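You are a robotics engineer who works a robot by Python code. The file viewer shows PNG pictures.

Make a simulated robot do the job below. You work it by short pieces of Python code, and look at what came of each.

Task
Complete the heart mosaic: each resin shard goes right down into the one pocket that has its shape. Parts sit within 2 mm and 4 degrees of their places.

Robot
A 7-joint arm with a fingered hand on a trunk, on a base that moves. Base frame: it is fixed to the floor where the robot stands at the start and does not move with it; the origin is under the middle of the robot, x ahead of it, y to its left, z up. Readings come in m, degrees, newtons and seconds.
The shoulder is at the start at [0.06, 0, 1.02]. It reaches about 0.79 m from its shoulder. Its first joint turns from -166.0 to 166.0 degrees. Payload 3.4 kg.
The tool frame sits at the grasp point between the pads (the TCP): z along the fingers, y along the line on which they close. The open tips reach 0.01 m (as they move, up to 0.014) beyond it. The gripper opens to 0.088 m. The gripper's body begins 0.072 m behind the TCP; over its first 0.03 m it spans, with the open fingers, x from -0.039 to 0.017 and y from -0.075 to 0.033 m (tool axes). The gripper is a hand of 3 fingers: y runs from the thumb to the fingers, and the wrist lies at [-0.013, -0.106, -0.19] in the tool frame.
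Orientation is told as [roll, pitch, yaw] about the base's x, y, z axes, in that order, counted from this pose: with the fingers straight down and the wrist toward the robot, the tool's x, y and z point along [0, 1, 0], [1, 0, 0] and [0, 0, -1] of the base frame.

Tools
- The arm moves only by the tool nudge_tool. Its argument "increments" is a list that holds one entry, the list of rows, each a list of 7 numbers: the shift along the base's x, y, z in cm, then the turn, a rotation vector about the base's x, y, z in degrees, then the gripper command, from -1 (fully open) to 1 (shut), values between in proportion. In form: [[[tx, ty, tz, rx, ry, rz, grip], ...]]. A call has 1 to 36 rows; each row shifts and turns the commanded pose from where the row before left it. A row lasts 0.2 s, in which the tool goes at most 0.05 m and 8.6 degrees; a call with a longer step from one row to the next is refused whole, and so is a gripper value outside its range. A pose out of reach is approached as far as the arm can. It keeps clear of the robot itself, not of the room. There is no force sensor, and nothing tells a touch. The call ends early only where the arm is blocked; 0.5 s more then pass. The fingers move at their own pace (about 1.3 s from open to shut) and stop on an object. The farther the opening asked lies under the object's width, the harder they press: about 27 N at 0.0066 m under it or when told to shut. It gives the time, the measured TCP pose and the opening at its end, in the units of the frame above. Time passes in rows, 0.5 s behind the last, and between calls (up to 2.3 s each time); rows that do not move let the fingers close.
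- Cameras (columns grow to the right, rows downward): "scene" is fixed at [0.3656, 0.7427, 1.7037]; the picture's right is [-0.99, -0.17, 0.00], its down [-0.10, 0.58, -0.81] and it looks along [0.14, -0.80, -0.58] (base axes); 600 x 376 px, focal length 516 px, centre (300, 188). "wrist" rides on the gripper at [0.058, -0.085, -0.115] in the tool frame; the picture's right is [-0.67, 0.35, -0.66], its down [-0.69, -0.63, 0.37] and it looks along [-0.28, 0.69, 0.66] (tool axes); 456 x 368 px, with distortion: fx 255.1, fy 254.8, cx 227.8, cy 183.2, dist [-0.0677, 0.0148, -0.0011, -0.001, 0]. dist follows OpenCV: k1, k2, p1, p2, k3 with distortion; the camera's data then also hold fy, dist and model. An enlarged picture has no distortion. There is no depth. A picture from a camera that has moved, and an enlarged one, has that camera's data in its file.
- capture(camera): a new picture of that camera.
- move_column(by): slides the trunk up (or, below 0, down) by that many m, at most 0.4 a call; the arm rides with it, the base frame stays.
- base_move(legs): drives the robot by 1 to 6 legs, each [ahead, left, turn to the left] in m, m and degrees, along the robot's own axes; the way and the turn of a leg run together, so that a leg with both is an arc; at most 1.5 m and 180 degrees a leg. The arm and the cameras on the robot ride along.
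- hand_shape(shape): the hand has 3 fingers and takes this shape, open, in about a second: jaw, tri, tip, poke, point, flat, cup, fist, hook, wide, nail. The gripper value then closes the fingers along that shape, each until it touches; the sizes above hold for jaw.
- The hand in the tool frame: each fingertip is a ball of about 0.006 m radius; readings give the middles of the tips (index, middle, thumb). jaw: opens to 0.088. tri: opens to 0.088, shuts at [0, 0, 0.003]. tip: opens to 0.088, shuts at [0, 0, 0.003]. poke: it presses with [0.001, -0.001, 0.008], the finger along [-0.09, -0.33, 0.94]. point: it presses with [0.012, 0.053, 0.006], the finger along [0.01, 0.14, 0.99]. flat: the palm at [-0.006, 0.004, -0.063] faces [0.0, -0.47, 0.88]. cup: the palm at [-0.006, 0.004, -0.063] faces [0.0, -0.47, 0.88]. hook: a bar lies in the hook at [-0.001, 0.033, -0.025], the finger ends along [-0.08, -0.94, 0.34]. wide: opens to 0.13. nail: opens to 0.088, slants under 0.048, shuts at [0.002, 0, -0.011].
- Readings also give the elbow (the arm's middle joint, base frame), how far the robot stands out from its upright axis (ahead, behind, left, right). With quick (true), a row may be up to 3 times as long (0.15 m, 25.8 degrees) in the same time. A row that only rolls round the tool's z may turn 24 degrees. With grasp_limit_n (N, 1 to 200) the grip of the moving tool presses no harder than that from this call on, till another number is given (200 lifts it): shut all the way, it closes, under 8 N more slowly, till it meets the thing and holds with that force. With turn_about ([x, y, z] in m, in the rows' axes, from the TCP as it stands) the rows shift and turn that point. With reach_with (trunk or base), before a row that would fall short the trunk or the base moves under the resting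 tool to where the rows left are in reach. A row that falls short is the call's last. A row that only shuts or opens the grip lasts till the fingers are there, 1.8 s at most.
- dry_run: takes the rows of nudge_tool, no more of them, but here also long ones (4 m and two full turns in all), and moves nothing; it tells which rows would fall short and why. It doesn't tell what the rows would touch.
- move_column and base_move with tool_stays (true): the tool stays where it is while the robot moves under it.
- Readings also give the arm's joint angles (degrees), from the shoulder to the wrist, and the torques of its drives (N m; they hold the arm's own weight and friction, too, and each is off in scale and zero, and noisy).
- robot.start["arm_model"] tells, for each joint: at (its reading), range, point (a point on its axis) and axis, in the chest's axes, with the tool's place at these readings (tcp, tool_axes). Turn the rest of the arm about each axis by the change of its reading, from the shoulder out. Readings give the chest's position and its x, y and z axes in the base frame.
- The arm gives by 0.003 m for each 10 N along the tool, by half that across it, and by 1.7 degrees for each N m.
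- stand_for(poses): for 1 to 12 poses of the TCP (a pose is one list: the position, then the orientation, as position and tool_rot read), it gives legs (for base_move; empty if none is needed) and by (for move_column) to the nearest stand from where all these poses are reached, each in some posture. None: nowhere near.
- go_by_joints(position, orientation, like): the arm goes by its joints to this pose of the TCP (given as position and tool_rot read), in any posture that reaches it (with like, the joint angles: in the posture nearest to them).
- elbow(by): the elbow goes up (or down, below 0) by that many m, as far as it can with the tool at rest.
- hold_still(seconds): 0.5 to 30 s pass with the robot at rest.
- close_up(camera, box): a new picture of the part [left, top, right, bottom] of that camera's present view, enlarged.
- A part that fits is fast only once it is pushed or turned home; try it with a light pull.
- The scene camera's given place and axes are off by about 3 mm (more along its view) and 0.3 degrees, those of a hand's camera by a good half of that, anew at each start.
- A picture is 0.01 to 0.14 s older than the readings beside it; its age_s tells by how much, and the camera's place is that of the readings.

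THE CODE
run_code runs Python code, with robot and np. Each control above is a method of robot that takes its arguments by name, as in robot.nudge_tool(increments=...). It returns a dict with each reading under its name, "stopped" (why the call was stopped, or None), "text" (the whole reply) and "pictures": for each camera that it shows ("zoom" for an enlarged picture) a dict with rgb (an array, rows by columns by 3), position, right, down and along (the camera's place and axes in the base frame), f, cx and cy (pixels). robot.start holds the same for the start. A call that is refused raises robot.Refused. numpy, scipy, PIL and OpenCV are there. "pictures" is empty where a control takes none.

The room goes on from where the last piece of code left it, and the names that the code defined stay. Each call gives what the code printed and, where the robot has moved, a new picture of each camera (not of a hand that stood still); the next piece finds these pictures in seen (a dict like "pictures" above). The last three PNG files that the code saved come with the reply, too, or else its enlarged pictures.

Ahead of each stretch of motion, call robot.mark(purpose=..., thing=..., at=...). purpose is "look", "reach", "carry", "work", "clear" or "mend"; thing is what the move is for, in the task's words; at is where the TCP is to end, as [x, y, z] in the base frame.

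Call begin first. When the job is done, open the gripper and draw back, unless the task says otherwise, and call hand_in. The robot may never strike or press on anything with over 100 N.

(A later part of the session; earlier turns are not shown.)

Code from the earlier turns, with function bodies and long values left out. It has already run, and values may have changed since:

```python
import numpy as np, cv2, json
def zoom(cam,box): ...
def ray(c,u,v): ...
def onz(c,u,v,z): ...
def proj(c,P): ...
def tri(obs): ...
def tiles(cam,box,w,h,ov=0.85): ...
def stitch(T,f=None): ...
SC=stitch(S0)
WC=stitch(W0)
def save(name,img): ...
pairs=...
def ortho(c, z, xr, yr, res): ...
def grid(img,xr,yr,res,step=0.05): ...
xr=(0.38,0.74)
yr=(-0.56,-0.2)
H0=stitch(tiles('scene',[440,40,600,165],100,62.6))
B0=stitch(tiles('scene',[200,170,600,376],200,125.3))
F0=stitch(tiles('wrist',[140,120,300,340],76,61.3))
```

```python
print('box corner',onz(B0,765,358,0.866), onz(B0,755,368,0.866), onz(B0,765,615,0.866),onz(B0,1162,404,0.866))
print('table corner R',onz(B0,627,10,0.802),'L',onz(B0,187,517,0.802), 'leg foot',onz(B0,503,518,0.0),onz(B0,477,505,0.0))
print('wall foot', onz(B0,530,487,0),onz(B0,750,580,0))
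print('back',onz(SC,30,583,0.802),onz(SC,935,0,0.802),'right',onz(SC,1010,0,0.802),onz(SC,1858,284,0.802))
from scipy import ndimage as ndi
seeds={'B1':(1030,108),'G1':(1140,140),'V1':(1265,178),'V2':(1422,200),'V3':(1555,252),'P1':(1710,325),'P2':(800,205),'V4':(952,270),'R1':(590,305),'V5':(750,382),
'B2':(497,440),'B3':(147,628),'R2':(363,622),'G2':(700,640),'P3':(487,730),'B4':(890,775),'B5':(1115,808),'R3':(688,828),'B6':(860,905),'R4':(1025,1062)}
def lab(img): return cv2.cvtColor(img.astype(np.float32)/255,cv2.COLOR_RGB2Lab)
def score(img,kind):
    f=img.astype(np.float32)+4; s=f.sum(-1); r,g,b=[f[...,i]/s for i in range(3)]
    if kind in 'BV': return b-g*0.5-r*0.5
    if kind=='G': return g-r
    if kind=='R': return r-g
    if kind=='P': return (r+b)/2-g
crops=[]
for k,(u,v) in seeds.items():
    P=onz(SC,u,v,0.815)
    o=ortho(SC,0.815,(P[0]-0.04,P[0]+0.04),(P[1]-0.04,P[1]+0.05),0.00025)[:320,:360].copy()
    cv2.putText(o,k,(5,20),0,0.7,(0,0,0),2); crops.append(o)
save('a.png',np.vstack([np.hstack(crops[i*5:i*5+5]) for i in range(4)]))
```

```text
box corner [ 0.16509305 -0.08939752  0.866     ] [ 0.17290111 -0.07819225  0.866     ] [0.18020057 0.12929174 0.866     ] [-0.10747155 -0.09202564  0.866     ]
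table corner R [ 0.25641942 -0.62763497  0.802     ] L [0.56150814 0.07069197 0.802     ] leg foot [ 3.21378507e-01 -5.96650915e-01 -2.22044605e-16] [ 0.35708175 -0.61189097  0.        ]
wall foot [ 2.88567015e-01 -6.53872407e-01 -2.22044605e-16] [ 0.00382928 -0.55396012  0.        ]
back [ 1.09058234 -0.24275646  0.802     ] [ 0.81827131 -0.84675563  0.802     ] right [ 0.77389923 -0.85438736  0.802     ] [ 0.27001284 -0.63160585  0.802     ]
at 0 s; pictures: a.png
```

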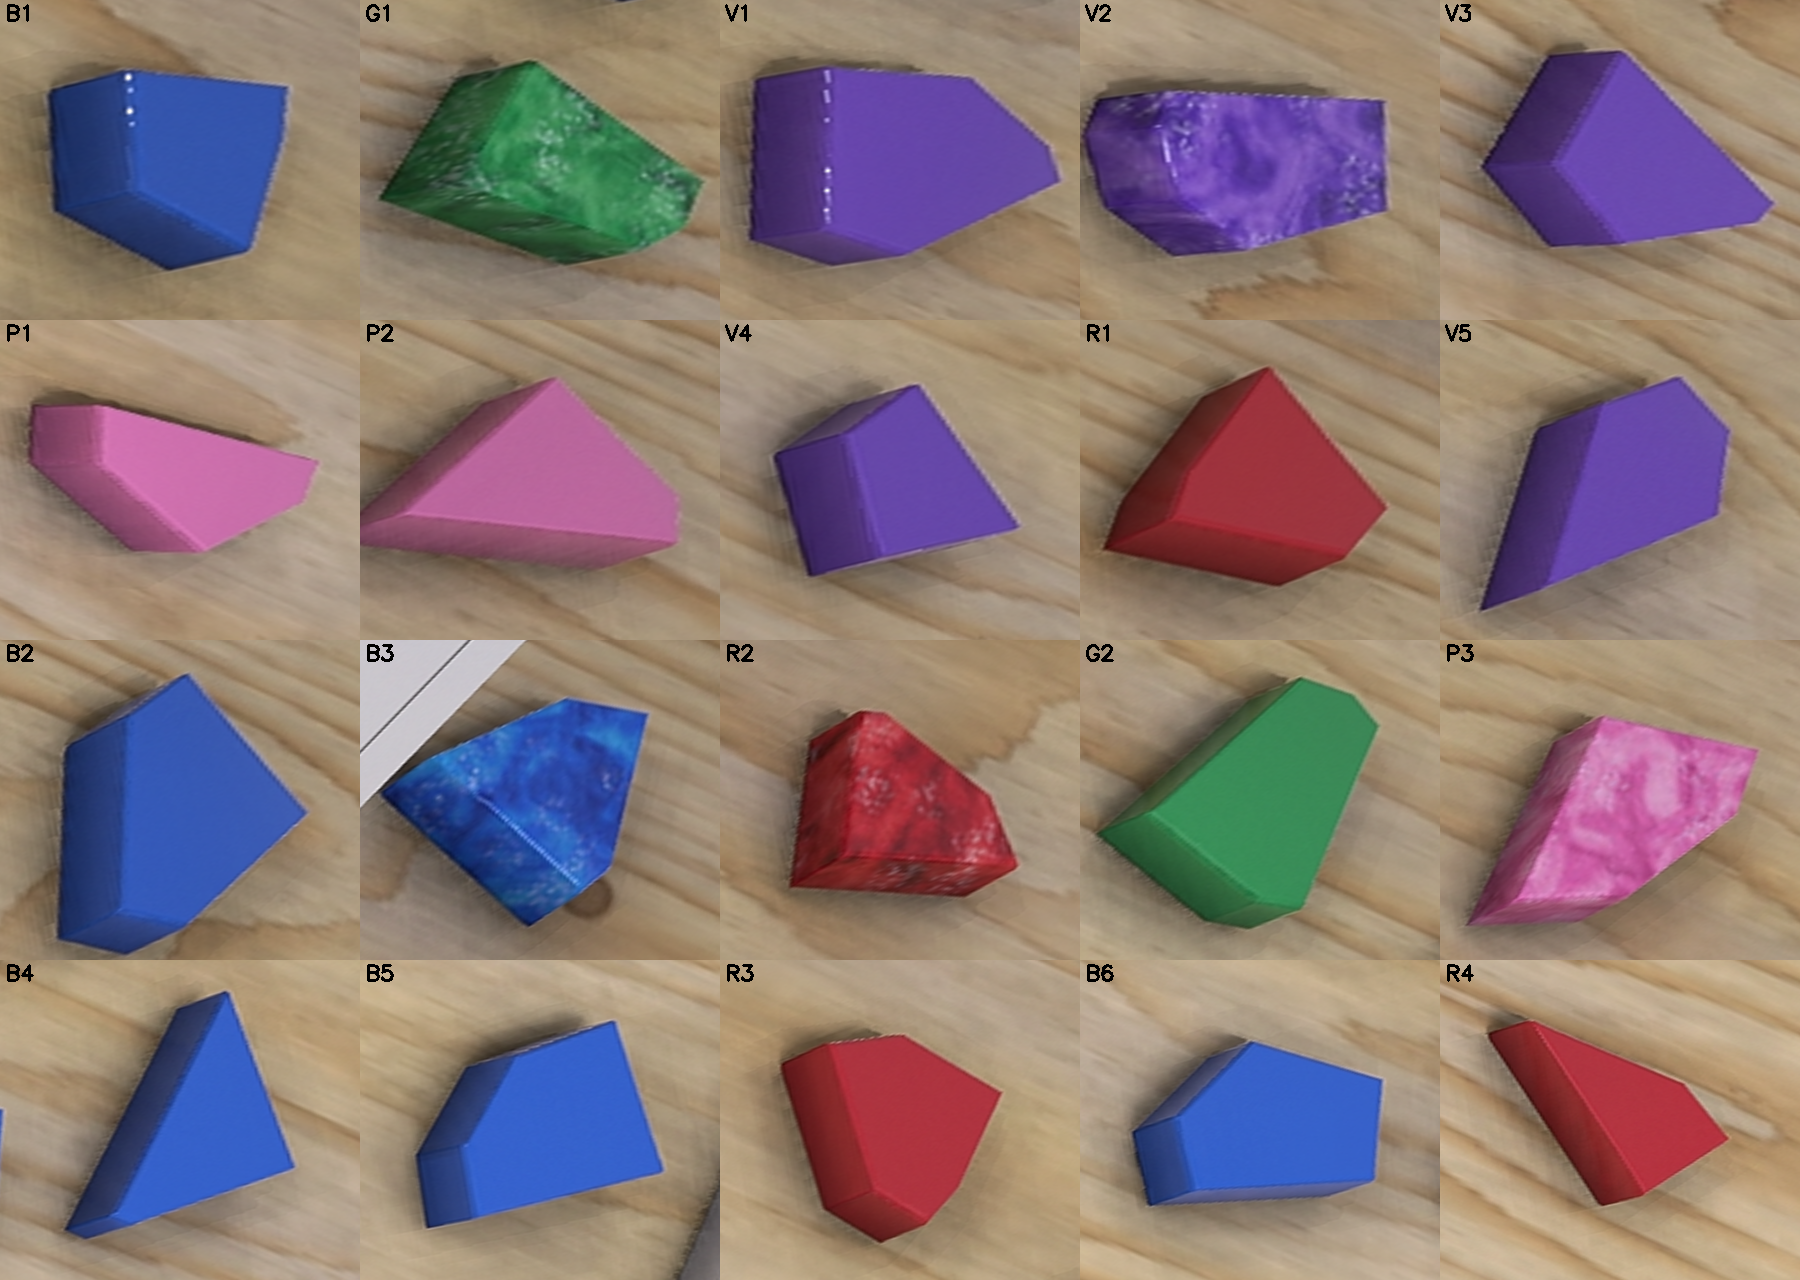

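```python
from scipy.optimize import least_squares, minimize
from scipy.spatial import ConvexHull
ZT=0.802; ZS=0.8145
def sil_mask(c,u,v,kind,R=110):
    img=c['rgb']; sc=cv2.GaussianBlur(score(img,kind),(0,0),0.7)
    u=int(u);v=int(v)
    y0,y1,x0,x1=max(0,v-R),v+R,max(0,u-R),u+R
    s=sc[y0:y1,x0:x1]; fg=np.median(sc[v-8:v+8,u-8:u+8]); bg=np.median(np.r_[s[0],s[-1],s[:,0],s[:,-1]])
    m=(s>bg+0.35*(fg-bg)); m=ndi.binary_opening(m,iterations=1); L,n=ndi.label(m); 
    l=np.bincount(L[v-y0-8:v-y0+8,u-x0-8:u-x0+8].ravel())[1:].argmax()+1
    m=ndi.binary_fill_holes(L==l); M=np.zeros(img.shape[:2],np.uint8); M[y0:y1,x0:x1]=m
    return M
def ccw(p):
    p=np.array(p,float); a=np.sum(p[:,0]*np.roll(p[:,1],-1)-p[:,1]*np.roll(p[:,0],-1)); return p if a>0 else p[::-1].copy()
def area_c(p):
    x,y=p[:,0],p[:,1]; x1,y1=np.roll(x,-1),np.roll(y,-1); cr=x*y1-x1*y; A=cr.sum()/2
    return A,np.array([((x+x1)*cr).sum(),((y+y1)*cr).sum()])/(6*A)
SH0={}
for k,(u,v) in seeds.items():
    M=sil_mask(SC,u,v,k[0]); yy,xx=np.nonzero(M); pts=np.c_[xx,yy].astype(float); h=pts[ConvexHull(pts).vertices]
    a=onz(SC,h[:,0],h[:,1],ZS-0.0005)[:,:2]; b=onz(SC,h[:,0],h[:,1],ZT+0.0005)[:,:2]
    _,I=cv2.intersectConvexConvex((a*1000).astype(np.float32),(b*1000).astype(np.float32))
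    p=cv2.approxPolyDP(I,0.7,True).reshape(-1,2)/1000
    SH0[k]=ccw(p); print(k,len(p),(area_c(SH0[k])[0]*1e6).round(),area_c(SH0[k])[1].round(3))
# pockets
f=SC['rgb'].astype(np.float32); wh=(f[...,2]+4)/(f.sum(-1)+12)
m=(cv2.GaussianBlur(wh,(0,0),0.6)>0.265); L,n=ndi.label(ndi.binary_opening(m,iterations=2))
pseeds=[(1130,360),(1215,375),(1268,345),(1325,395),(1130,420),(1220,455),(1300,440),(1385,445),(1330,505),(1420,540),(1010,470),(1090,485),(970,520),(1020,575),(1150,510),(1095,590),(1190,590),(1260,535),(1280,595),(1380,585)]
PK0={}
for i,(u,v) in enumerate(pseeds):
    yy,xx=np.nonzero(L==L[v,u]); pts=np.c_[xx,yy].astype(float); h=pts[ConvexHull(pts).vertices]
    a=np.vstack([onz(SC,h[:,0],h[:,1],0.8155)[:,:2],onz(SC,h[:,0],h[:,1],0.8200)[:,:2]])
    a=a[ConvexHull(a).vertices]
    p=cv2.approxPolyDP((a*1000).astype(np.float32),0.7,True).reshape(-1,2)/1000
    PK0[i]=ccw(p); print(i,len(xx),len(p),(area_c(PK0[i])[0]*1e6).round(),area_c(PK0[i])[1].round(3))
def Rz2(a): return np.array([[np.cos(a),-np.sin(a)],[np.sin(a),np.cos(a)]])
TH=np.radians(np.arange(0,360,2)); DIRS=np.c_[np.cos(TH),np.sin(TH)]
def match(s,p):
    hs=(s@DIRS.T).max(0); hp=(p@DIRS.T).max(0); A=np.c_[DIRS,np.ones(len(TH))]; Ai=np.linalg.pinv(A)
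    best=[]
    for j in range(len(TH)):
        d=hp-np.roll(hs,j); x=Ai@d; best.append((np.std(d-A@x),np.degrees(TH[j]),x[2]))
    return min(best)
C=np.zeros((20,20)); MM={}
names=list(SH0)
for a,k in enumerate(names):
    for i in PK0:
        MM[k,i]=match(SH0[k],PK0[i]); C[a,i]=np.hypot(MM[k,i][0],0.5*(MM[k,i][2]-0.001))
from scipy.optimize import linear_sum_assignment
ra,ca=linear_sum_assignment(C)
ASG={names[a]:int(i) for a,i in zip(ra,ca)}
for a,i in zip(ra,ca):
    o=np.argsort(C[a]); k=names[a]
    print(k,i,'rms %.2f rot %.0f gap %.2f'%(MM[k,i][0]*1e3,MM[k,i][1],MM[k,i][2]*1e3),[(int(j),round(C[a,j]*1e3,2)) for j in o[:3]])
```

```text
B1 8 1380.0 [ 0.732 -0.714]
G1 8 1540.0 [ 0.661 -0.694]
V1 9 2013.0 [ 0.588 -0.663]
V2 9 1835.0 [ 0.501 -0.653]
V3 9 1449.0 [ 0.426 -0.62 ]
P1 10 1191.0 [ 0.346 -0.563]
P2 8 1633.0 [ 0.828 -0.592]
V4 6 1114.0 [ 0.733 -0.547]
R1 8 1467.0 [ 0.907 -0.484]
V5 8 1440.0 [ 0.807 -0.434]
B2 7 1909.0 [ 0.91  -0.365]
B3 8 1511.0 [ 1.019 -0.208]
R2 6 1132.0 [ 0.921 -0.229]
G2 8 1774.0 [ 0.773 -0.242]
P3 7 1681.0 [ 0.84 -0.17]
B4 7 1222.0 [ 0.665 -0.176]
B5 7 1589.0 [ 0.569 -0.17 ]
R3 8 1293.0 [ 0.741 -0.126]
B6 7 1480.0 [ 0.658 -0.099]
R4 6 896.0 [ 0.579 -0.028]
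0 3615 9 1829.0 [ 0.622 -0.481]
1 3302 8 1548.0 [ 0.581 -0.471]
2 1725 9 970.0 [ 0.56  -0.498]
3 2787 11 1390.0 [ 0.53  -0.466]
4 4818 10 2169.0 [ 0.616 -0.431]
5 4835 9 2040.0 [ 0.568 -0.409]
6 2656 10 1172.0 [ 0.532 -0.425]
7 2889 10 1252.0 [ 0.494 -0.424]
8 4170 10 1740.0 [ 0.513 -0.382]
9 4494 9 1715.0 [ 0.469 -0.364]
10 2600 9 1193.0 [ 0.664 -0.383]
11 4014 11 1664.0 [ 0.627 -0.378]
12 4062 9 1611.0 [ 0.675 -0.341]
13 5312 11 1986.0 [ 0.644 -0.312]
14 4917 11 1946.0 [ 0.593 -0.359]
15 4305 10 1545.0 [ 0.604 -0.3  ]
16 4574 12 1608.0 [ 0.566 -0.31 ]
17 3776 9 1518.0 [ 0.544 -0.351]
18 3993 11 1441.0 [ 0.522 -0.312]
19 3410 9 1315.0 [ 0.483 -0.327]
B1 18 rms 0.36 rot 208 gap 0.13 [(18, np.float64(0.57)), (8, np.float64(1.6)), (15, np.float64(1.94))]
G1 11 rms 0.53 rot 190 gap 0.52 [(11, np.float64(0.58)), (13, np.float64(1.83)), (8, np.float64(2.55))]
V1 4 rms 0.74 rot 70 gap 0.69 [(4, np.float64(0.76)), (13, np.float64(1.91)), (5, np.float64(2.57))]
V2 14 rms 0.56 rot 338 gap 0.48 [(14, np.float64(0.61)), (16, np.float64(2.4)), (5, np.float64(2.54))]
V3 17 rms 0.93 rot 290 gap 0.29 [(17, np.float64(1.0)), (8, np.float64(1.96)), (16, np.float64(2.11))]
P1 7 rms 0.47 rot 224 gap 0.19 [(7, np.float64(0.62)), (19, np.float64(2.05)), (11, np.float64(2.25))]
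P2 9 rms 0.64 rot 24 gap -0.26 [(9, np.float64(0.9)), (0, np.float64(2.69)), (5, np.float64(2.7))]
V4 6 rms 0.96 rot 76 gap 0.08 [(6, np.float64(1.06)), (3, np.float64(1.95)), (18, np.float64(2.25))]
R1 15 rms 0.79 rot 32 gap 0.03 [(15, np.float64(0.93)), (12, np.float64(1.59)), (8, np.float64(1.65))]
V5 1 rms 0.63 rot 150 gap 0.77 [(1, np.float64(0.64)), (11, np.float64(2.46)), (0, np.float64(2.51))]
B2 5 rms 1.07 rot 116 gap 0.53 [(5, np.float64(1.1)), (8, np.float64(2.32)), (4, np.float64(2.33))]
B3 12 rms 0.54 rot 358 gap 0.56 [(12, np.float64(0.58)), (15, np.float64(1.86)), (8, np.float64(2.05))]
R2 10 rms 0.94 rot 354 gap -0.15 [(10, np.float64(1.1)), (19, np.float64(1.97)), (3, np.float64(2.04))]
G2 13 rms 0.86 rot 276 gap 0.68 [(13, np.float64(0.87)), (4, np.float64(1.89)), (8, np.float64(2.42))]
P3 0 rms 1.01 rot 110 gap 0.17 [(0, np.float64(1.09)), (9, np.float64(2.42)), (5, np.float64(2.95))]
B4 19 rms 1.23 rot 182 gap -0.53 [(19, np.float64(1.45)), (9, np.float64(1.63)), (5, np.float64(2.17))]
B5 8 rms 1.08 rot 232 gap 0.37 [(8, np.float64(1.12)), (15, np.float64(1.88)), (13, np.float64(2.06))]
R3 3 rms 0.78 rot 342 gap 0.27 [(3, np.float64(0.86)), (10, np.float64(1.2)), (18, np.float64(1.86))]
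B6 16 rms 0.44 rot 196 gap 0.66 [(16, np.float64(0.47)), (14, np.float64(2.06)), (17, np.float64(2.18))]
R4 2 rms 1.65 rot 276 gap -1.04 [(2, np.float64(1.94)), (1, np.float64(1.98)), (7, np.float64(2.16))]
at 0 s; pictures: none, as the robot has not moved
```

```python
def crop(c,u,v,w,h,s):
    return cv2.resize(c['rgb'][v-h//2:v+h//2,u-w//2:u+w//2],None,fx=s,fy=s,interpolation=cv2.INTER_CUBIC)
save('a.png',crop(SC,1330,530,340,240,4))
save('b.png',crop(WC,600,760,280,260,4))
save('c.png',np.hstack([crop(SC,1115,820,140,140,5),crop(WC,347,416,140,140,5)]))
```

```text
at 0 s; pictures: a.png, b.png, c.png
```

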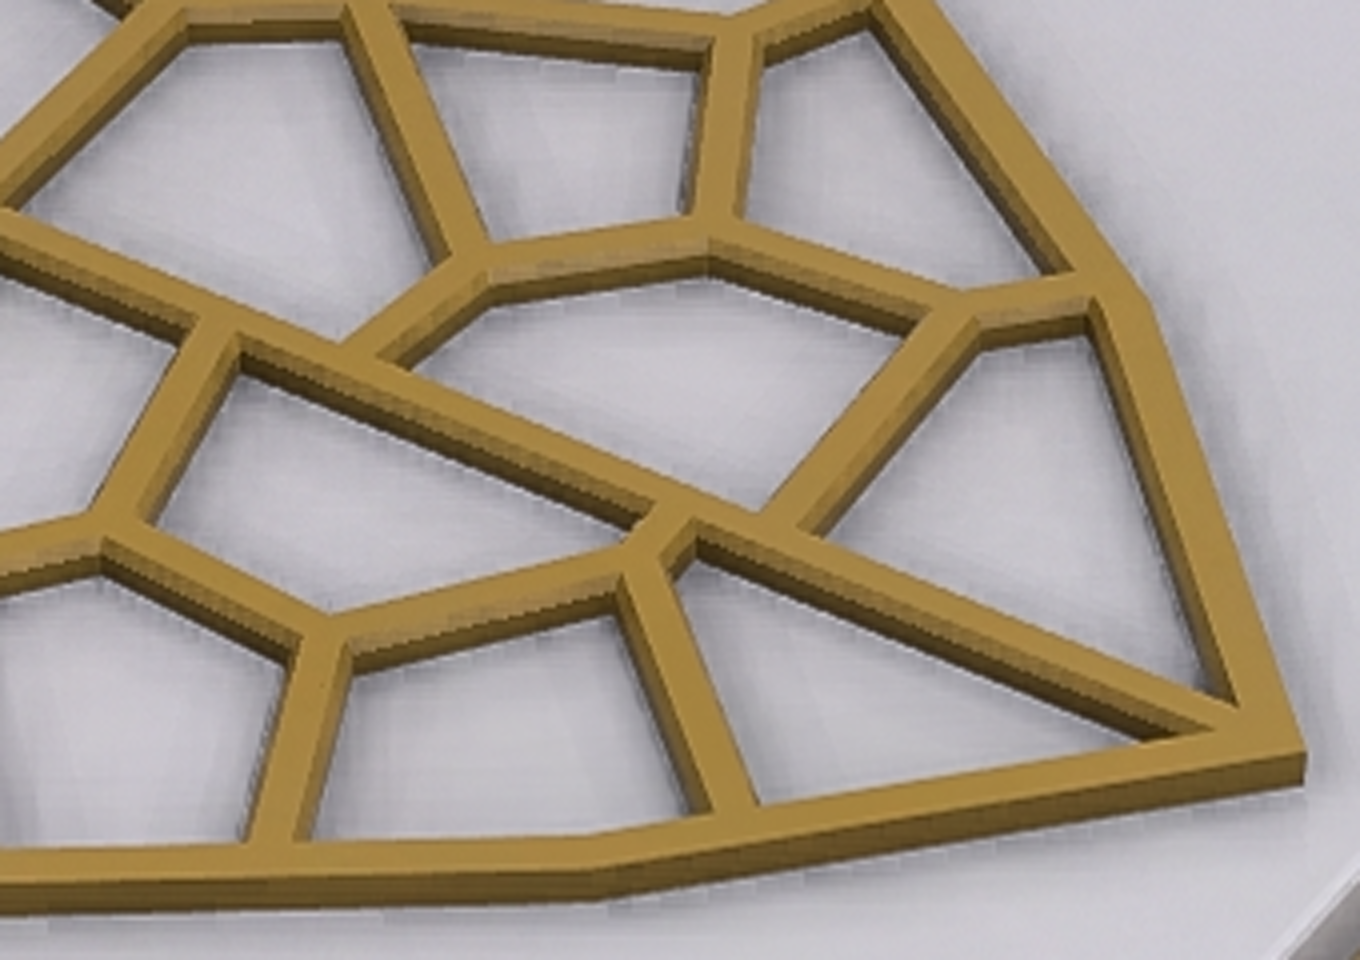

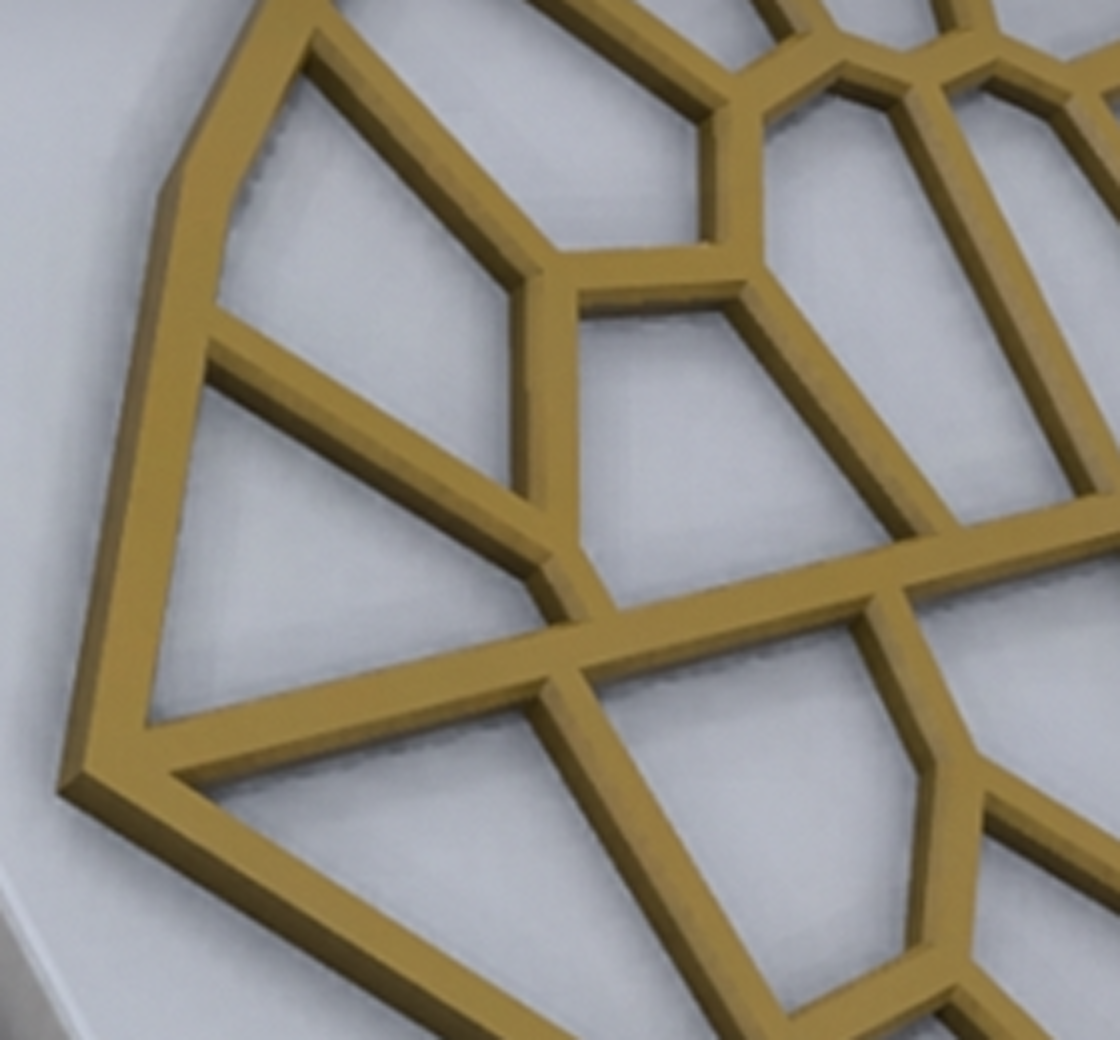

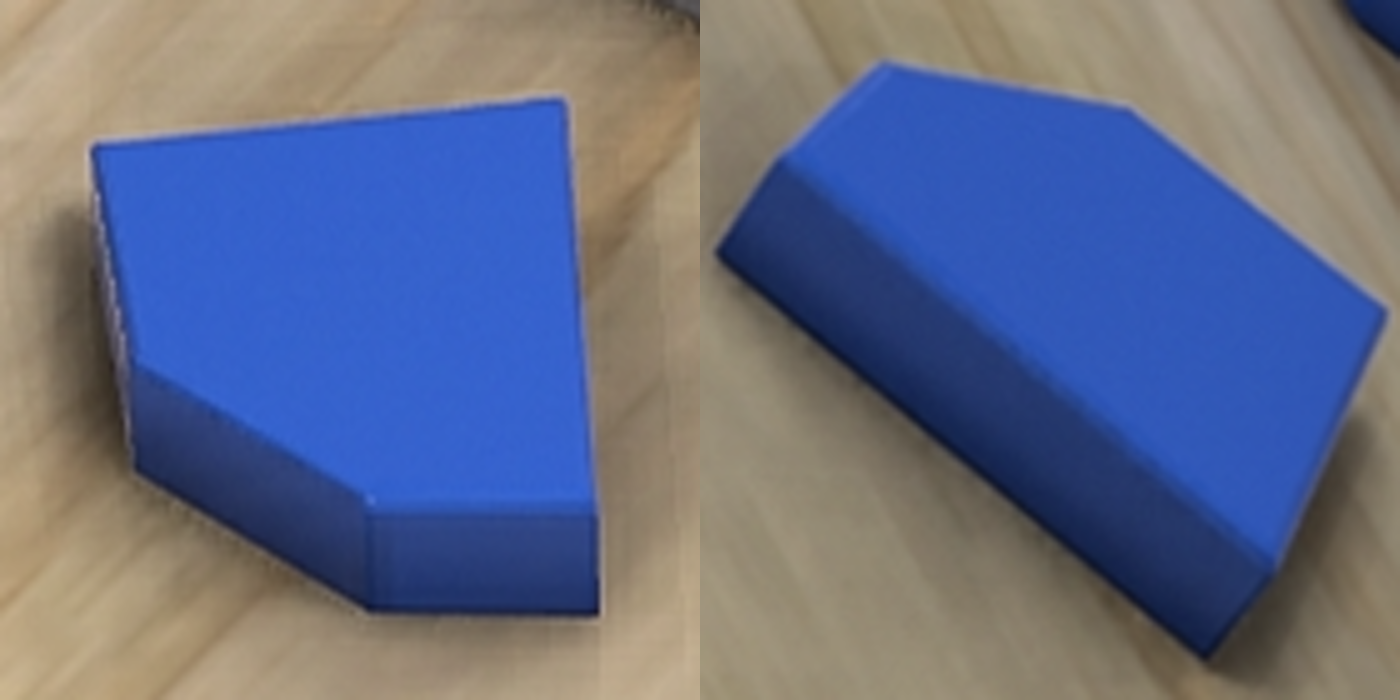

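```python
pk_px={12:[(350,197),(470,150),(540,162),(505,295),(472,318)],
10:[(565,168),(585,170),(668,250),(688,322),(528,297)],
13:[(333,210),(460,335),(450,385),(425,405),(265,357),(268,308)],
11:[(483,333),(515,313),(688,342),(635,463),(474,385)],
15:[(263,375),(415,425),(408,485),(262,535),(256,490)],
14:[(437,422),(462,402),(628,480),(588,575),(464,557),(428,492)],
16:[(268,552),(412,503),(443,562),(400,648),(287,647)],
17:[(462,575),(578,592),(503,765),(478,758),(420,657)],
18:[(290,664),(402,665),(455,760),(330,806),(312,765)],
19:[(338,824),(468,777),(494,785),(408,975)],
4:[(706,350),(785,312),(820,311),(832,455),(790,513),(654,467)],
0:[(843,311),(905,312),(1008,378),(1043,475),(857,452)],
1:[(850,470),(1030,490),(890,605),(820,597),(806,527)],
2:[(1050,495),(1020,640),(975,683),(908,615)],
5:[(648,487),(785,533),(800,598),(645,665),(585,633)],
3:[(822,617),(890,625),(957,700),(895,768),(860,788),(822,750)],
6:[(658,680),(800,618),(800,745),(688,750)],
8:[(578,650),(635,682),(667,760),(640,857),(508,807)],
7:[(687,768),(810,763),(842,797),(678,903),(660,865)],
9:[(500,824),(640,872),(660,912),(425,995)]}
def lines_of(p):
    e=np.roll(p,-1,0)-p; n=np.c_[e[:,1],-e[:,0]]; n/=np.linalg.norm(n,axis=1,keepdims=True); return n,(n*p).sum(1)
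def poly_of(n,d):
    return np.array([np.linalg.solve(np.array([n[i-1],n[i]]),[d[i-1],d[i]]) for i in range(len(n))])
def offset(p,o):
    n,d=lines_of(p); return poly_of(n,d+o)
def P3(p,z): return np.c_[p,np.full(len(p),z)]
ZF=0.8155; HW=0.005; CH=0.0015
PK={}
for i,v in pk_px.items():
    v=np.array(v,float); P=np.c_[0.74-v[:,1]*0.0003,-0.2-v[:,0]*0.0003,np.full(len(v),0.822)]
    uv=proj(SC,P); PK[i]=offset(ccw(onz(SC,uv[:,0],uv[:,1],ZF+HW)[:,:2]),-0.001)
def samp(F,uv):
    return ndi.map_coordinates(F,[uv[...,1],uv[...,0]],order=1,mode='nearest')
def edge_pts(F,a,b,nout,R=4.0,step=5.0,marg=3.0,sign=-1,minlen=4):
    # F scalar picture; finds the strongest step (sign: F falls outward if -1) along segment a-b
    L=np.linalg.norm(b-a); 
    if L-2*marg<minlen: return np.zeros((0,2)),np.zeros(0)
    t=(b-a)/L; k=max(1,int((L-2*marg)/step)); cs=marg+(np.arange(k)+0.5)*(L-2*marg)/k; hw=(L-2*marg)/k/2
    s=np.arange(-R-1,R+1.01,0.25); w=np.linspace(-hw,hw,7)
    uv=a+(cs[:,None,None,None]+w[None,:,None,None])*t+s[None,None,:,None]*nout
    pr=samp(F,uv).mean(1); g=sign*ndi.gaussian_filter1d(pr,2.0,axis=1,order=1,mode='nearest')*4
    j=g[:,4:-4].argmax(1)+4; r=np.arange(k); y0,y1,y2=g[r,j-1],g[r,j],g[r,j+1]
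    dj=np.clip(0.5*(y0-y2)/np.minimum(y0-2*y1+y2,-1e-9),-1,1)
    return a+cs[:,None]*t+(s[j]+dj*0.25)[:,None]*nout, y1
def img_normal(c,A,B,n3):
    a,b=proj(c,A),proj(c,B); t=(b-a)/np.linalg.norm(b-a); nn=np.array([t[1],-t[0]])
    if (proj(c,(A+B)/2+n3*0.001)-proj(c,(A+B)/2))@nn<0: nn=-nn
    return a,b,nn
def pocket_vis(c,p,zf=None,hw=None,ch=None):
    # visible floor polygon, as seen, mapped on the floor plane; returns per-edge (offset,height) of the limiting line
    zf=ZF if zf is None else zf; hw=HW if hw is None else hw; ch=CH if ch is None else ch
    n,d=lines_of(p); C=c['position']; out=[];dd=[]
    for j in range(len(p)):
        best=None
        for o,h in((0,0),(0,hw-ch),(ch,hw)):
            s=(C[2]-zf)/(C[2]-zf-h); dc=n[j]@C[:2]; df=dc+(d[j]+o-dc)*s
            if best is None or df<best[0]-1e-9: best=(df,o,h)
        out.append(best[1:]); dd.append(best[0])
    return poly_of(n,np.array(dd)),out
def meas_pocket(c,F,p,R=4):
    q,oh=pocket_vis(c,p); n,d=lines_of(p); res=[]
    for j in range(len(p)):
        A=np.r_[q[j],ZF];B=np.r_[q[(j+1)%len(p)],ZF]
        if (B-A)[:2]@(p[(j+1)%len(p)]-p[j])<=0: res.append((np.zeros((0,2)),oh[j])); continue
        a,b,nn=img_normal(c,A,B,np.r_[n[j],0]); e,g=edge_pts(F,a,b,nn,R=R,marg=2.5,minlen=3)
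        res.append((e[g>12],oh[j]))
    return res
FB=SC['rgb'][...,2].astype(np.float32)
for it in range(4):
    for i in PK:
        p=PK[i]; n,d=lines_of(p); M=meas_pocket(SC,FB,p,R=4 if it<2 else 2.5); n2=n.copy(); d2=d.copy()
        for j,(e,(o,h)) in enumerate(M):
            if len(e)==0: continue
            X=onz(SC,e[:,0],e[:,1],ZF+h)[:,:2]-o*n[j]; t=np.array([-n[j,1],n[j,0]]); m=X.mean(0)
            s=(X-m)@t; r=(X-m)@n[j]; sl=(s@r)/(s@s+ (0.004)**2)
            nn=n[j]-sl*t; nn/=np.linalg.norm(nn); n2[j]=nn; d2[j]=nn@m
        PK[i]=poly_of(n2,d2)
def drawpoly(img,uv,col,s=1,off=(0,0),th=1):
    q=((np.asarray(uv)-off+0.5)*s-0.5)*16
    cv2.polylines(img,[q.round().astype(np.int32)],True,col,th,cv2.LINE_AA,4)
img=cv2.resize(SC['rgb'][300:650,890:1500],None,fx=3,fy=3,interpolation=cv2.INTER_CUBIC)
for i in PK:
    drawpoly(img,proj(SC,P3(pocket_vis(SC,PK[i])[0],ZF)),(255,0,0),3,(890,300))
    drawpoly(img,proj(SC,P3(offset(PK[i],CH),ZF+HW)),(0,0,255),3,(890,300))
    u=(proj(SC,np.r_[area_c(PK[i])[1],ZF])-(890,300))*3; cv2.putText(img,str(i),(int(u[0])-10,int(u[1])),0,0.8,(0,0,0),2)
save('a.png',img)
# rib widths
def neighbours(PK):
    out=[]
    for i in PK:
        n,d=lines_of(PK[i]); p=PK[i]
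        for j in range(len(p)):
            for k in PK:
                if k<=i: continue
                n2,d2=lines_of(PK[k]); q=PK[k]
                for l in range(len(q)):
                    if n[j]@n2[l]<-0.98:
                        t=np.array([-n[j,1],n[j,0]]); a=sorted([p[j]@t,p[(j+1)%len(p)]@t]); b=sorted([q[l]@t,q[(l+1)%len(q)]@t])
                        lo,hi=max(a[0],b[0]),min(a[1],b[1])
                        if hi-lo>0.002:
                            m=n[j]*d[j]+t*(lo+hi)/2; w=n2[l]@m-d2[l]
                            if 0<w<0.012: out.append((i,j,k,l,w,hi-lo,np.degrees(np.arctan2(n[j,1],n[j,0]))))
    return out
for o in sorted(neighbours(PK),key=lambda o:o[6]%180): print(o[:4],'w %.2f len %.0f dir %.0f'%(o[4]*1e3,o[5]*1e3,o[6]%180))
```

```text
(16, 0, 18, 3) w 6.98 len 33 dir 0
(6, 0, 7, 3) w 7.68 len 33 dir 3
(15, 1, 16, 3) w 7.98 len 45 dir 20
(18, 1, 19, 2) w 6.93 len 41 dir 22
(5, 1, 6, 2) w 6.94 len 46 dir 23
(11, 3, 12, 0) w 6.91 len 10 dir 32
(13, 2, 14, 4) w 6.72 len 9 dir 39
(1, 2, 2, 3) w 6.83 len 48 dir 43
(1, 4, 4, 1) w 7.06 len 22 dir 52
(16, 1, 17, 4) w 7.17 len 27 dir 62
(9, 3, 19, 0) w 7.14 len 54 dir 66
(4, 5, 11, 1) w 7.18 len 35 dir 66
(5, 4, 14, 2) w 7.18 len 29 dir 66
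(5, 4, 17, 2) w 7.19 len 9 dir 66
(8, 4, 17, 2) w 7.18 len 40 dir 66
(8, 4, 19, 0) w 7.21 len 4 dir 66
(7, 4, 8, 1) w 7.20 len 27 dir 72
(10, 4, 12, 1) w 7.24 len 38 dir 74
(11, 4, 13, 3) w 7.20 len 13 dir 76
(14, 5, 15, 2) w 7.19 len 16 dir 81
(3, 5, 6, 1) w 7.20 len 37 dir 90
(0, 4, 4, 2) w 7.21 len 41 dir 96
(1, 0, 5, 2) w 7.19 len 18 dir 103
(6, 3, 8, 2) w 7.22 len 22 dir 113
(7, 0, 9, 1) w 7.23 len 12 dir 114
(14, 0, 16, 2) w 7.20 len 20 dir 120
(17, 0, 18, 2) w 7.21 len 31 dir 121
(3, 0, 7, 2) w 7.18 len 16 dir 132
(2, 0, 3, 3) w 7.20 len 27 dir 133
(12, 4, 13, 4) w 7.19 len 52 dir 136
(5, 0, 8, 3) w 6.92 len 19 dir 151
(11, 0, 14, 3) w 6.93 len 53 dir 153
(4, 0, 5, 3) w 6.82 len 42 dir 158
(8, 0, 9, 2) w 6.94 len 41 dir 161
(13, 1, 15, 3) w 6.83 len 48 dir 162
(17, 1, 19, 1) w 6.17 len 5 dir 164
(10, 0, 11, 2) w 6.97 len 46 dir 169
(1, 1, 3, 4) w 6.98 len 19 dir 170
(14, 1, 17, 3) w 6.95 len 34 dir 171
(0, 0, 1, 3) w 6.96 len 48 dir 173
at 0 s; pictures: a.png
```

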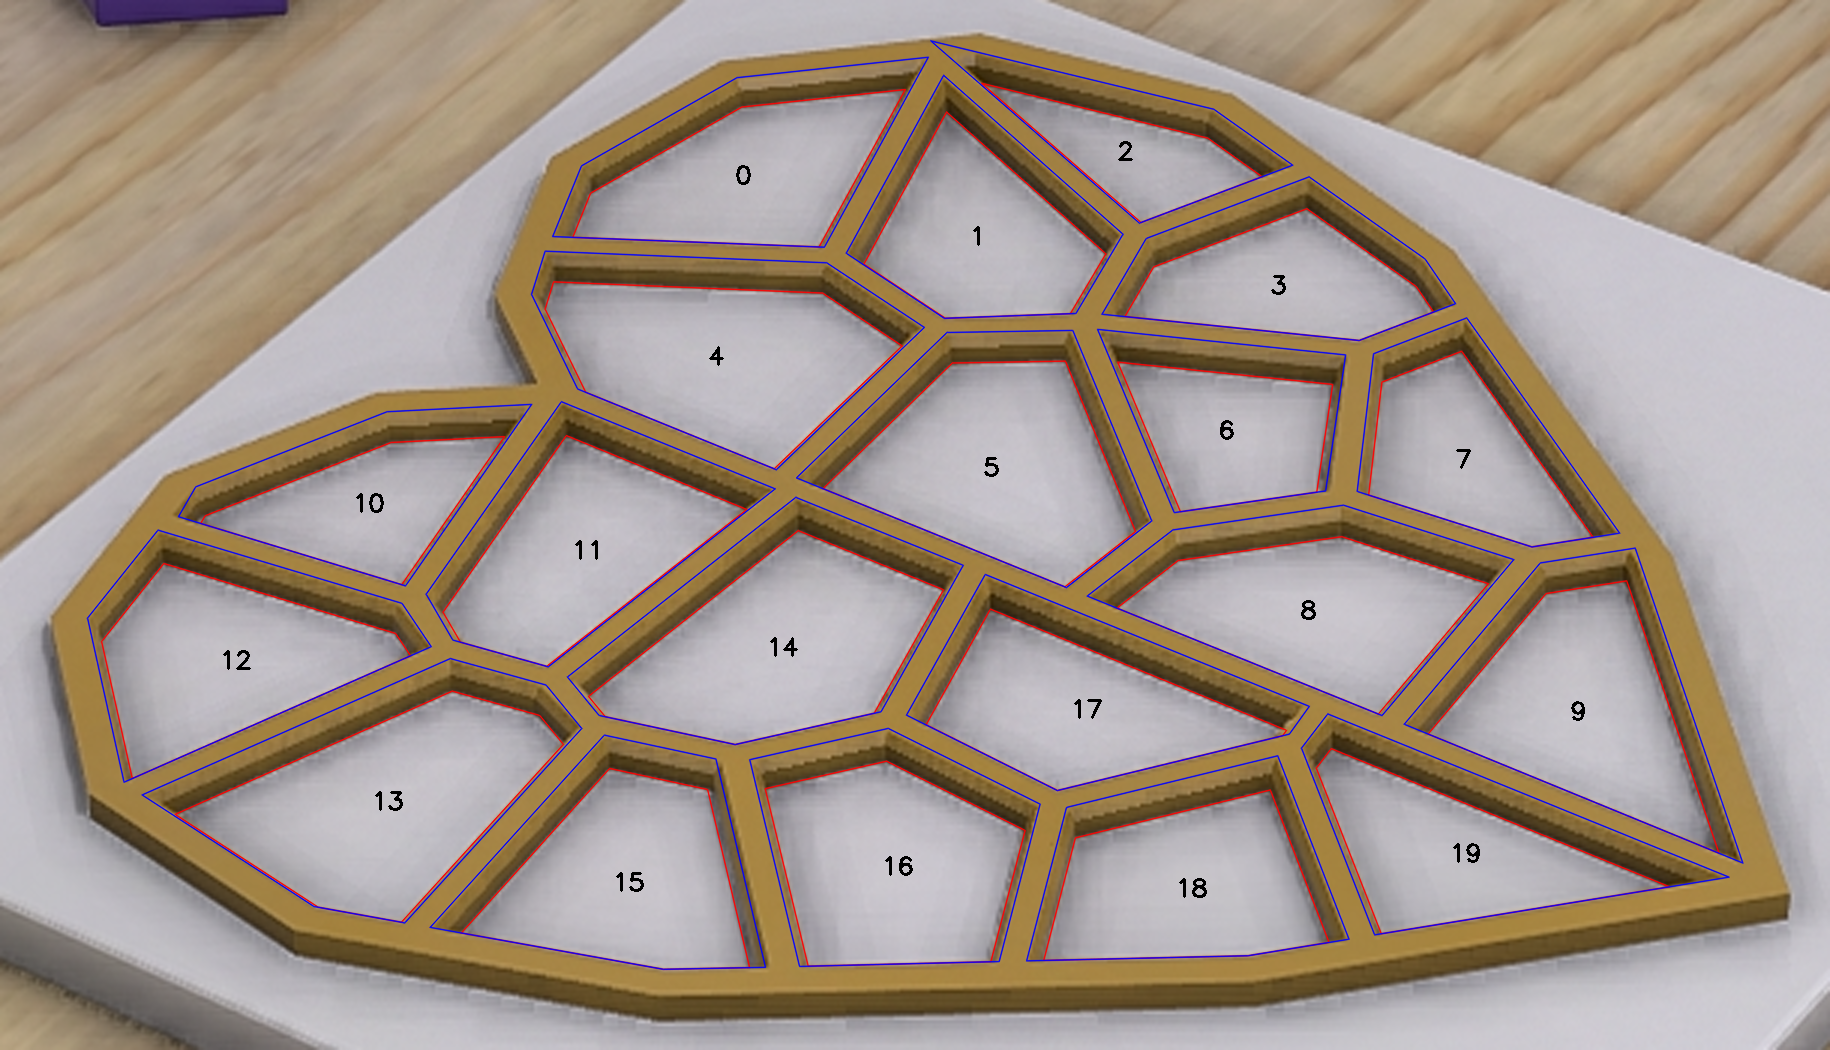

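```python
def chroma_b(img):
    f=img.astype(np.float32); return 400*(f[...,2]+6)/(f[...,0]+f[...,1]+12)
HW=0.005;CH=0.0012
FB=np.minimum(SC['rgb'][...,2].astype(np.float32),160)
for it in range(4):
    for i in PK:
        p=PK[i]; n,d=lines_of(p); M=meas_pocket(SC,FB,p,R=3.5 if it<2 else 2.5); n2=n.copy(); d2=d.copy()
        for j,(e,(o,h)) in enumerate(M):
            if len(e)==0: continue
            X=onz(SC,e[:,0],e[:,1],ZF+h)[:,:2]-o*n[j]; t=np.array([-n[j,1],n[j,0]]); m=X.mean(0)
            s=(X-m)@t; r=(X-m)@n[j]; sl=(s@r)/(s@s+ (0.004)**2)
            nn=n[j]-sl*t; nn/=np.linalg.norm(nn); n2[j]=nn; d2[j]=nn@m
        PK[i]=poly_of(n2,d2)
print([(o[:4],round(o[4]*1e3,2),round(o[6]%180)) for o in sorted(neighbours(PK),key=lambda o:o[6]%180)])
PC={i:area_c(PK[i])[1] for i in PK}
PL={i:PK[i]-PC[i] for i in PK}
def shard_field(img,kind):
    f=img.astype(np.float32)+8; r,g,b=f[...,0],f[...,1],f[...,2]
    if kind in 'BV': return 120*np.log(b/np.sqrt(r*g))
    if kind=='G': return 150*np.log(g/r)
    if kind=='R': return 120*np.log(r/g)
    if kind=='P': return 200*np.log(np.sqrt(r*b)/g)
def lum_field(img,kind):
    return -img[...,{'B':0,'V':1,'G':0,'R':1,'P':1}[kind]].astype(np.float32)
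TS=0.012; BV=0.001; CL=0.0008
def shard_lines(c,p,z0,T,bv):
    n,d=lines_of(p); C=c['position']; dd=[];out=[]
    for j in range(len(p)):
        best=None
        for o,h in((0,0),(0,T-bv),(-bv,T)):
            s=(C[2]-z0)/(C[2]-z0-h); dc=n[j]@C[:2]; df=dc+(d[j]+o-dc)*s
            if best is None or df>best[0]+1e-9: best=(df,o,h)
        out.append(best[1:])
    return out
def meas_shard(c,F,p,z0,R=4,thr=4):
    n,d=lines_of(p); oh=shard_lines(c,p,z0,TS,BV); res=[]
    for j,(o,h) in enumerate(oh):
        A=np.r_[p[j]+o*n[j],z0+h];B=np.r_[p[(j+1)%len(p)]+o*n[j],z0+h]
        a,b,nn=img_normal(c,A,B,np.r_[n[j],0]); e,g=edge_pts(F,a,b,nn,R=R,marg=2.5,minlen=3)
        res.append((e[g>thr],(o,h)))
    return res
def place(i,pose,cl=None):
    return offset(PL[i],-(CL if cl is None else cl))@Rz2(pose[2]).T+pose[:2]
POSE={}
for k in names:
    i=ASG[k]; POSE[k]=np.r_[area_c(SH0[k])[1],-np.radians(MM[k,i][1])]
FS={kd:lum_field(SC['rgb'],kd) for kd in 'BVGRP'}; FC={kd:shard_field(SC['rgb'],kd) for kd in 'BVGRP'}
def fit_all(FF,Rs=(7,5,4,3)):
    global TS,CL
    for it,R in enumerate(Rs):
        MS={k:meas_shard(SC,FF[k[0]],place(ASG[k],POSE[k]),ZT,R=R) for k in names}
        def rk(k,pose,cl,T):
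            n,d=lines_of(place(ASG[k],pose,cl)); r=[]
            for j,(e,(o,h)) in enumerate(MS[k]):
                if len(e)==0: continue
                hh=0 if h==0 else h-TS+T
                r.append(onz(SC,e[:,0],e[:,1],ZT+hh)[:,:2]@n[j]-d[j]-o)
            return np.concatenate(r)*1e3
        f=lambda x: np.concatenate([rk(k,x[2+3*a:5+3*a],x[0],x[1]) for a,k in enumerate(names)])
        x0=np.r_[CL,TS,np.concatenate([POSE[k] for k in names])]
        s=least_squares(f,x0,loss='soft_l1',f_scale=0.3,x_scale=np.r_[1e-3,1e-3,[1e-3,1e-3,0.03]*20],max_nfev=15)
        rr={k:rk(k,s.x[2+3*a:5+3*a],s.x[0],s.x[1]) for a,k in enumerate(names)}
        CL,TS=s.x[:2]
        for a,k in enumerate(names): POSE[k]=s.x[2+3*a:5+3*a]
        print('CL %.2f TS %.2f'%(CL*1e3,TS*1e3))
    print({k:round(float(np.sqrt(np.mean(rr[k]**2))),2) for k in names})
fit_all(FC); fit_all(FS,(2.5,2))
def draw_shard(img,c,p,z0,s=1,off=(0,0),col=(255,255,0)):
    drawpoly(img,proj(c,P3(offset(p,-BV),z0+TS)),col,s,off); drawpoly(img,proj(c,P3(p,z0)),(0,255,255),s,off)
cr=[]
for k in names:
    u,v=seeds[k]; v+=8; im=cv2.resize(SC['rgb'][v-65:v+65,u-70:u+70],None,fx=2.6,fy=2.6,interpolation=cv2.INTER_CUBIC)
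    draw_shard(im,SC,place(ASG[k],POSE[k]),ZT,2.6,(u-70,v-65)); cv2.putText(im,k+' %d'%ASG[k],(5,20),0,0.7,(0,0,0),2); cr.append(im)
save('a.png',np.vstack([np.hstack(cr[i*5:i*5+5]) for i in range(4)]))
```

```text
[((16, 0, 18, 3), np.float64(6.92), 0), ((6, 0, 7, 3), np.float64(7.64), 3), ((15, 1, 16, 3), np.float64(7.91), 20), ((18, 1, 19, 2), np.float64(6.84), 22), ((5, 1, 6, 2), np.float64(6.83), 23), ((11, 3, 12, 0), np.float64(6.79), 32), ((13, 2, 14, 4), np.float64(6.56), 39), ((1, 2, 2, 3), np.float64(6.59), 43), ((1, 4, 4, 1), np.float64(6.77), 52), ((16, 1, 17, 4), np.float64(6.83), 62), ((9, 3, 19, 0), np.float64(6.76), 66), ((4, 5, 11, 1), np.float64(6.81), 66), ((5, 4, 14, 2), np.float64(6.83), 66), ((5, 4, 17, 2), np.float64(6.79), 66), ((8, 4, 17, 2), np.float64(6.81), 66), ((8, 4, 19, 0), np.float64(6.8), 66), ((7, 4, 8, 1), np.float64(6.81), 72), ((10, 4, 12, 1), np.float64(6.89), 74), ((11, 4, 13, 3), np.float64(6.83), 76), ((14, 5, 15, 2), np.float64(6.83), 81), ((3, 5, 6, 1), np.float64(6.82), 90), ((0, 4, 4, 2), np.float64(6.82), 96), ((1, 0, 5, 2), np.float64(6.8), 103), ((6, 3, 8, 2), np.float64(6.82), 113), ((7, 0, 9, 1), np.float64(6.91), 114), ((14, 0, 16, 2), np.float64(6.78), 120), ((17, 0, 18, 2), np.float64(6.82), 121), ((3, 0, 7, 2), np.float64(6.82), 132), ((2, 0, 3, 3), np.float64(6.85), 133), ((12, 4, 13, 4), np.float64(6.82), 136), ((5, 0, 8, 3), np.float64(6.64), 152), ((11, 0, 14, 3), np.float64(6.6), 153), ((4, 0, 5, 3), np.float64(6.53), 159), ((8, 0, 9, 2), np.float64(6.72), 161), ((13, 1, 15, 3), np.float64(6.56), 162), ((17, 1, 19, 1), np.float64(6.16), 164), ((10, 0, 11, 2), np.float64(6.77), 169), ((1, 1, 3, 4), np.float64(6.82), 170), ((14, 1, 17, 3), np.float64(6.8), 171), ((0, 0, 1, 3), np.float64(6.81), 173)]
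CL 0.93 TS 13.41
CL 0.93 TS 13.41
CL 0.93 TS 13.41
CL 0.93 TS 13.41
{'B1': 0.1, 'G1': 0.31, 'V1': 0.14, 'V2': 0.23, 'V3': 0.16, 'P1': 0.4, 'P2': 0.18, 'V4': 0.53, 'R1': 0.32, 'V5': 0.09, 'B2': 0.31, 'B3': 0.14, 'R2': 0.13, 'G2': 0.32, 'P3': 0.1, 'B4': 0.04, 'B5': 0.27, 'R3': 0.09, 'B6': 0.11, 'R4': 0.04}
CL 0.98 TS 13.75
CL 0.97 TS 13.75
{'B1': 0.09, 'G1': 0.19, 'V1': 0.37, 'V2': 0.29, 'V3': 0.1, 'P1': 0.7, 'P2': 0.21, 'V4': 0.52, 'R1': 0.33, 'V5': 0.09, 'B2': 0.23, 'B3': 0.1, 'R2': 0.13, 'G2': 0.24, 'P3': 0.27, 'B4': 0.05, 'B5': 0.25, 'R3': 0.06, 'B6': 0.14, 'R4': 0.08}
at 0 s; pictures: a.png
```

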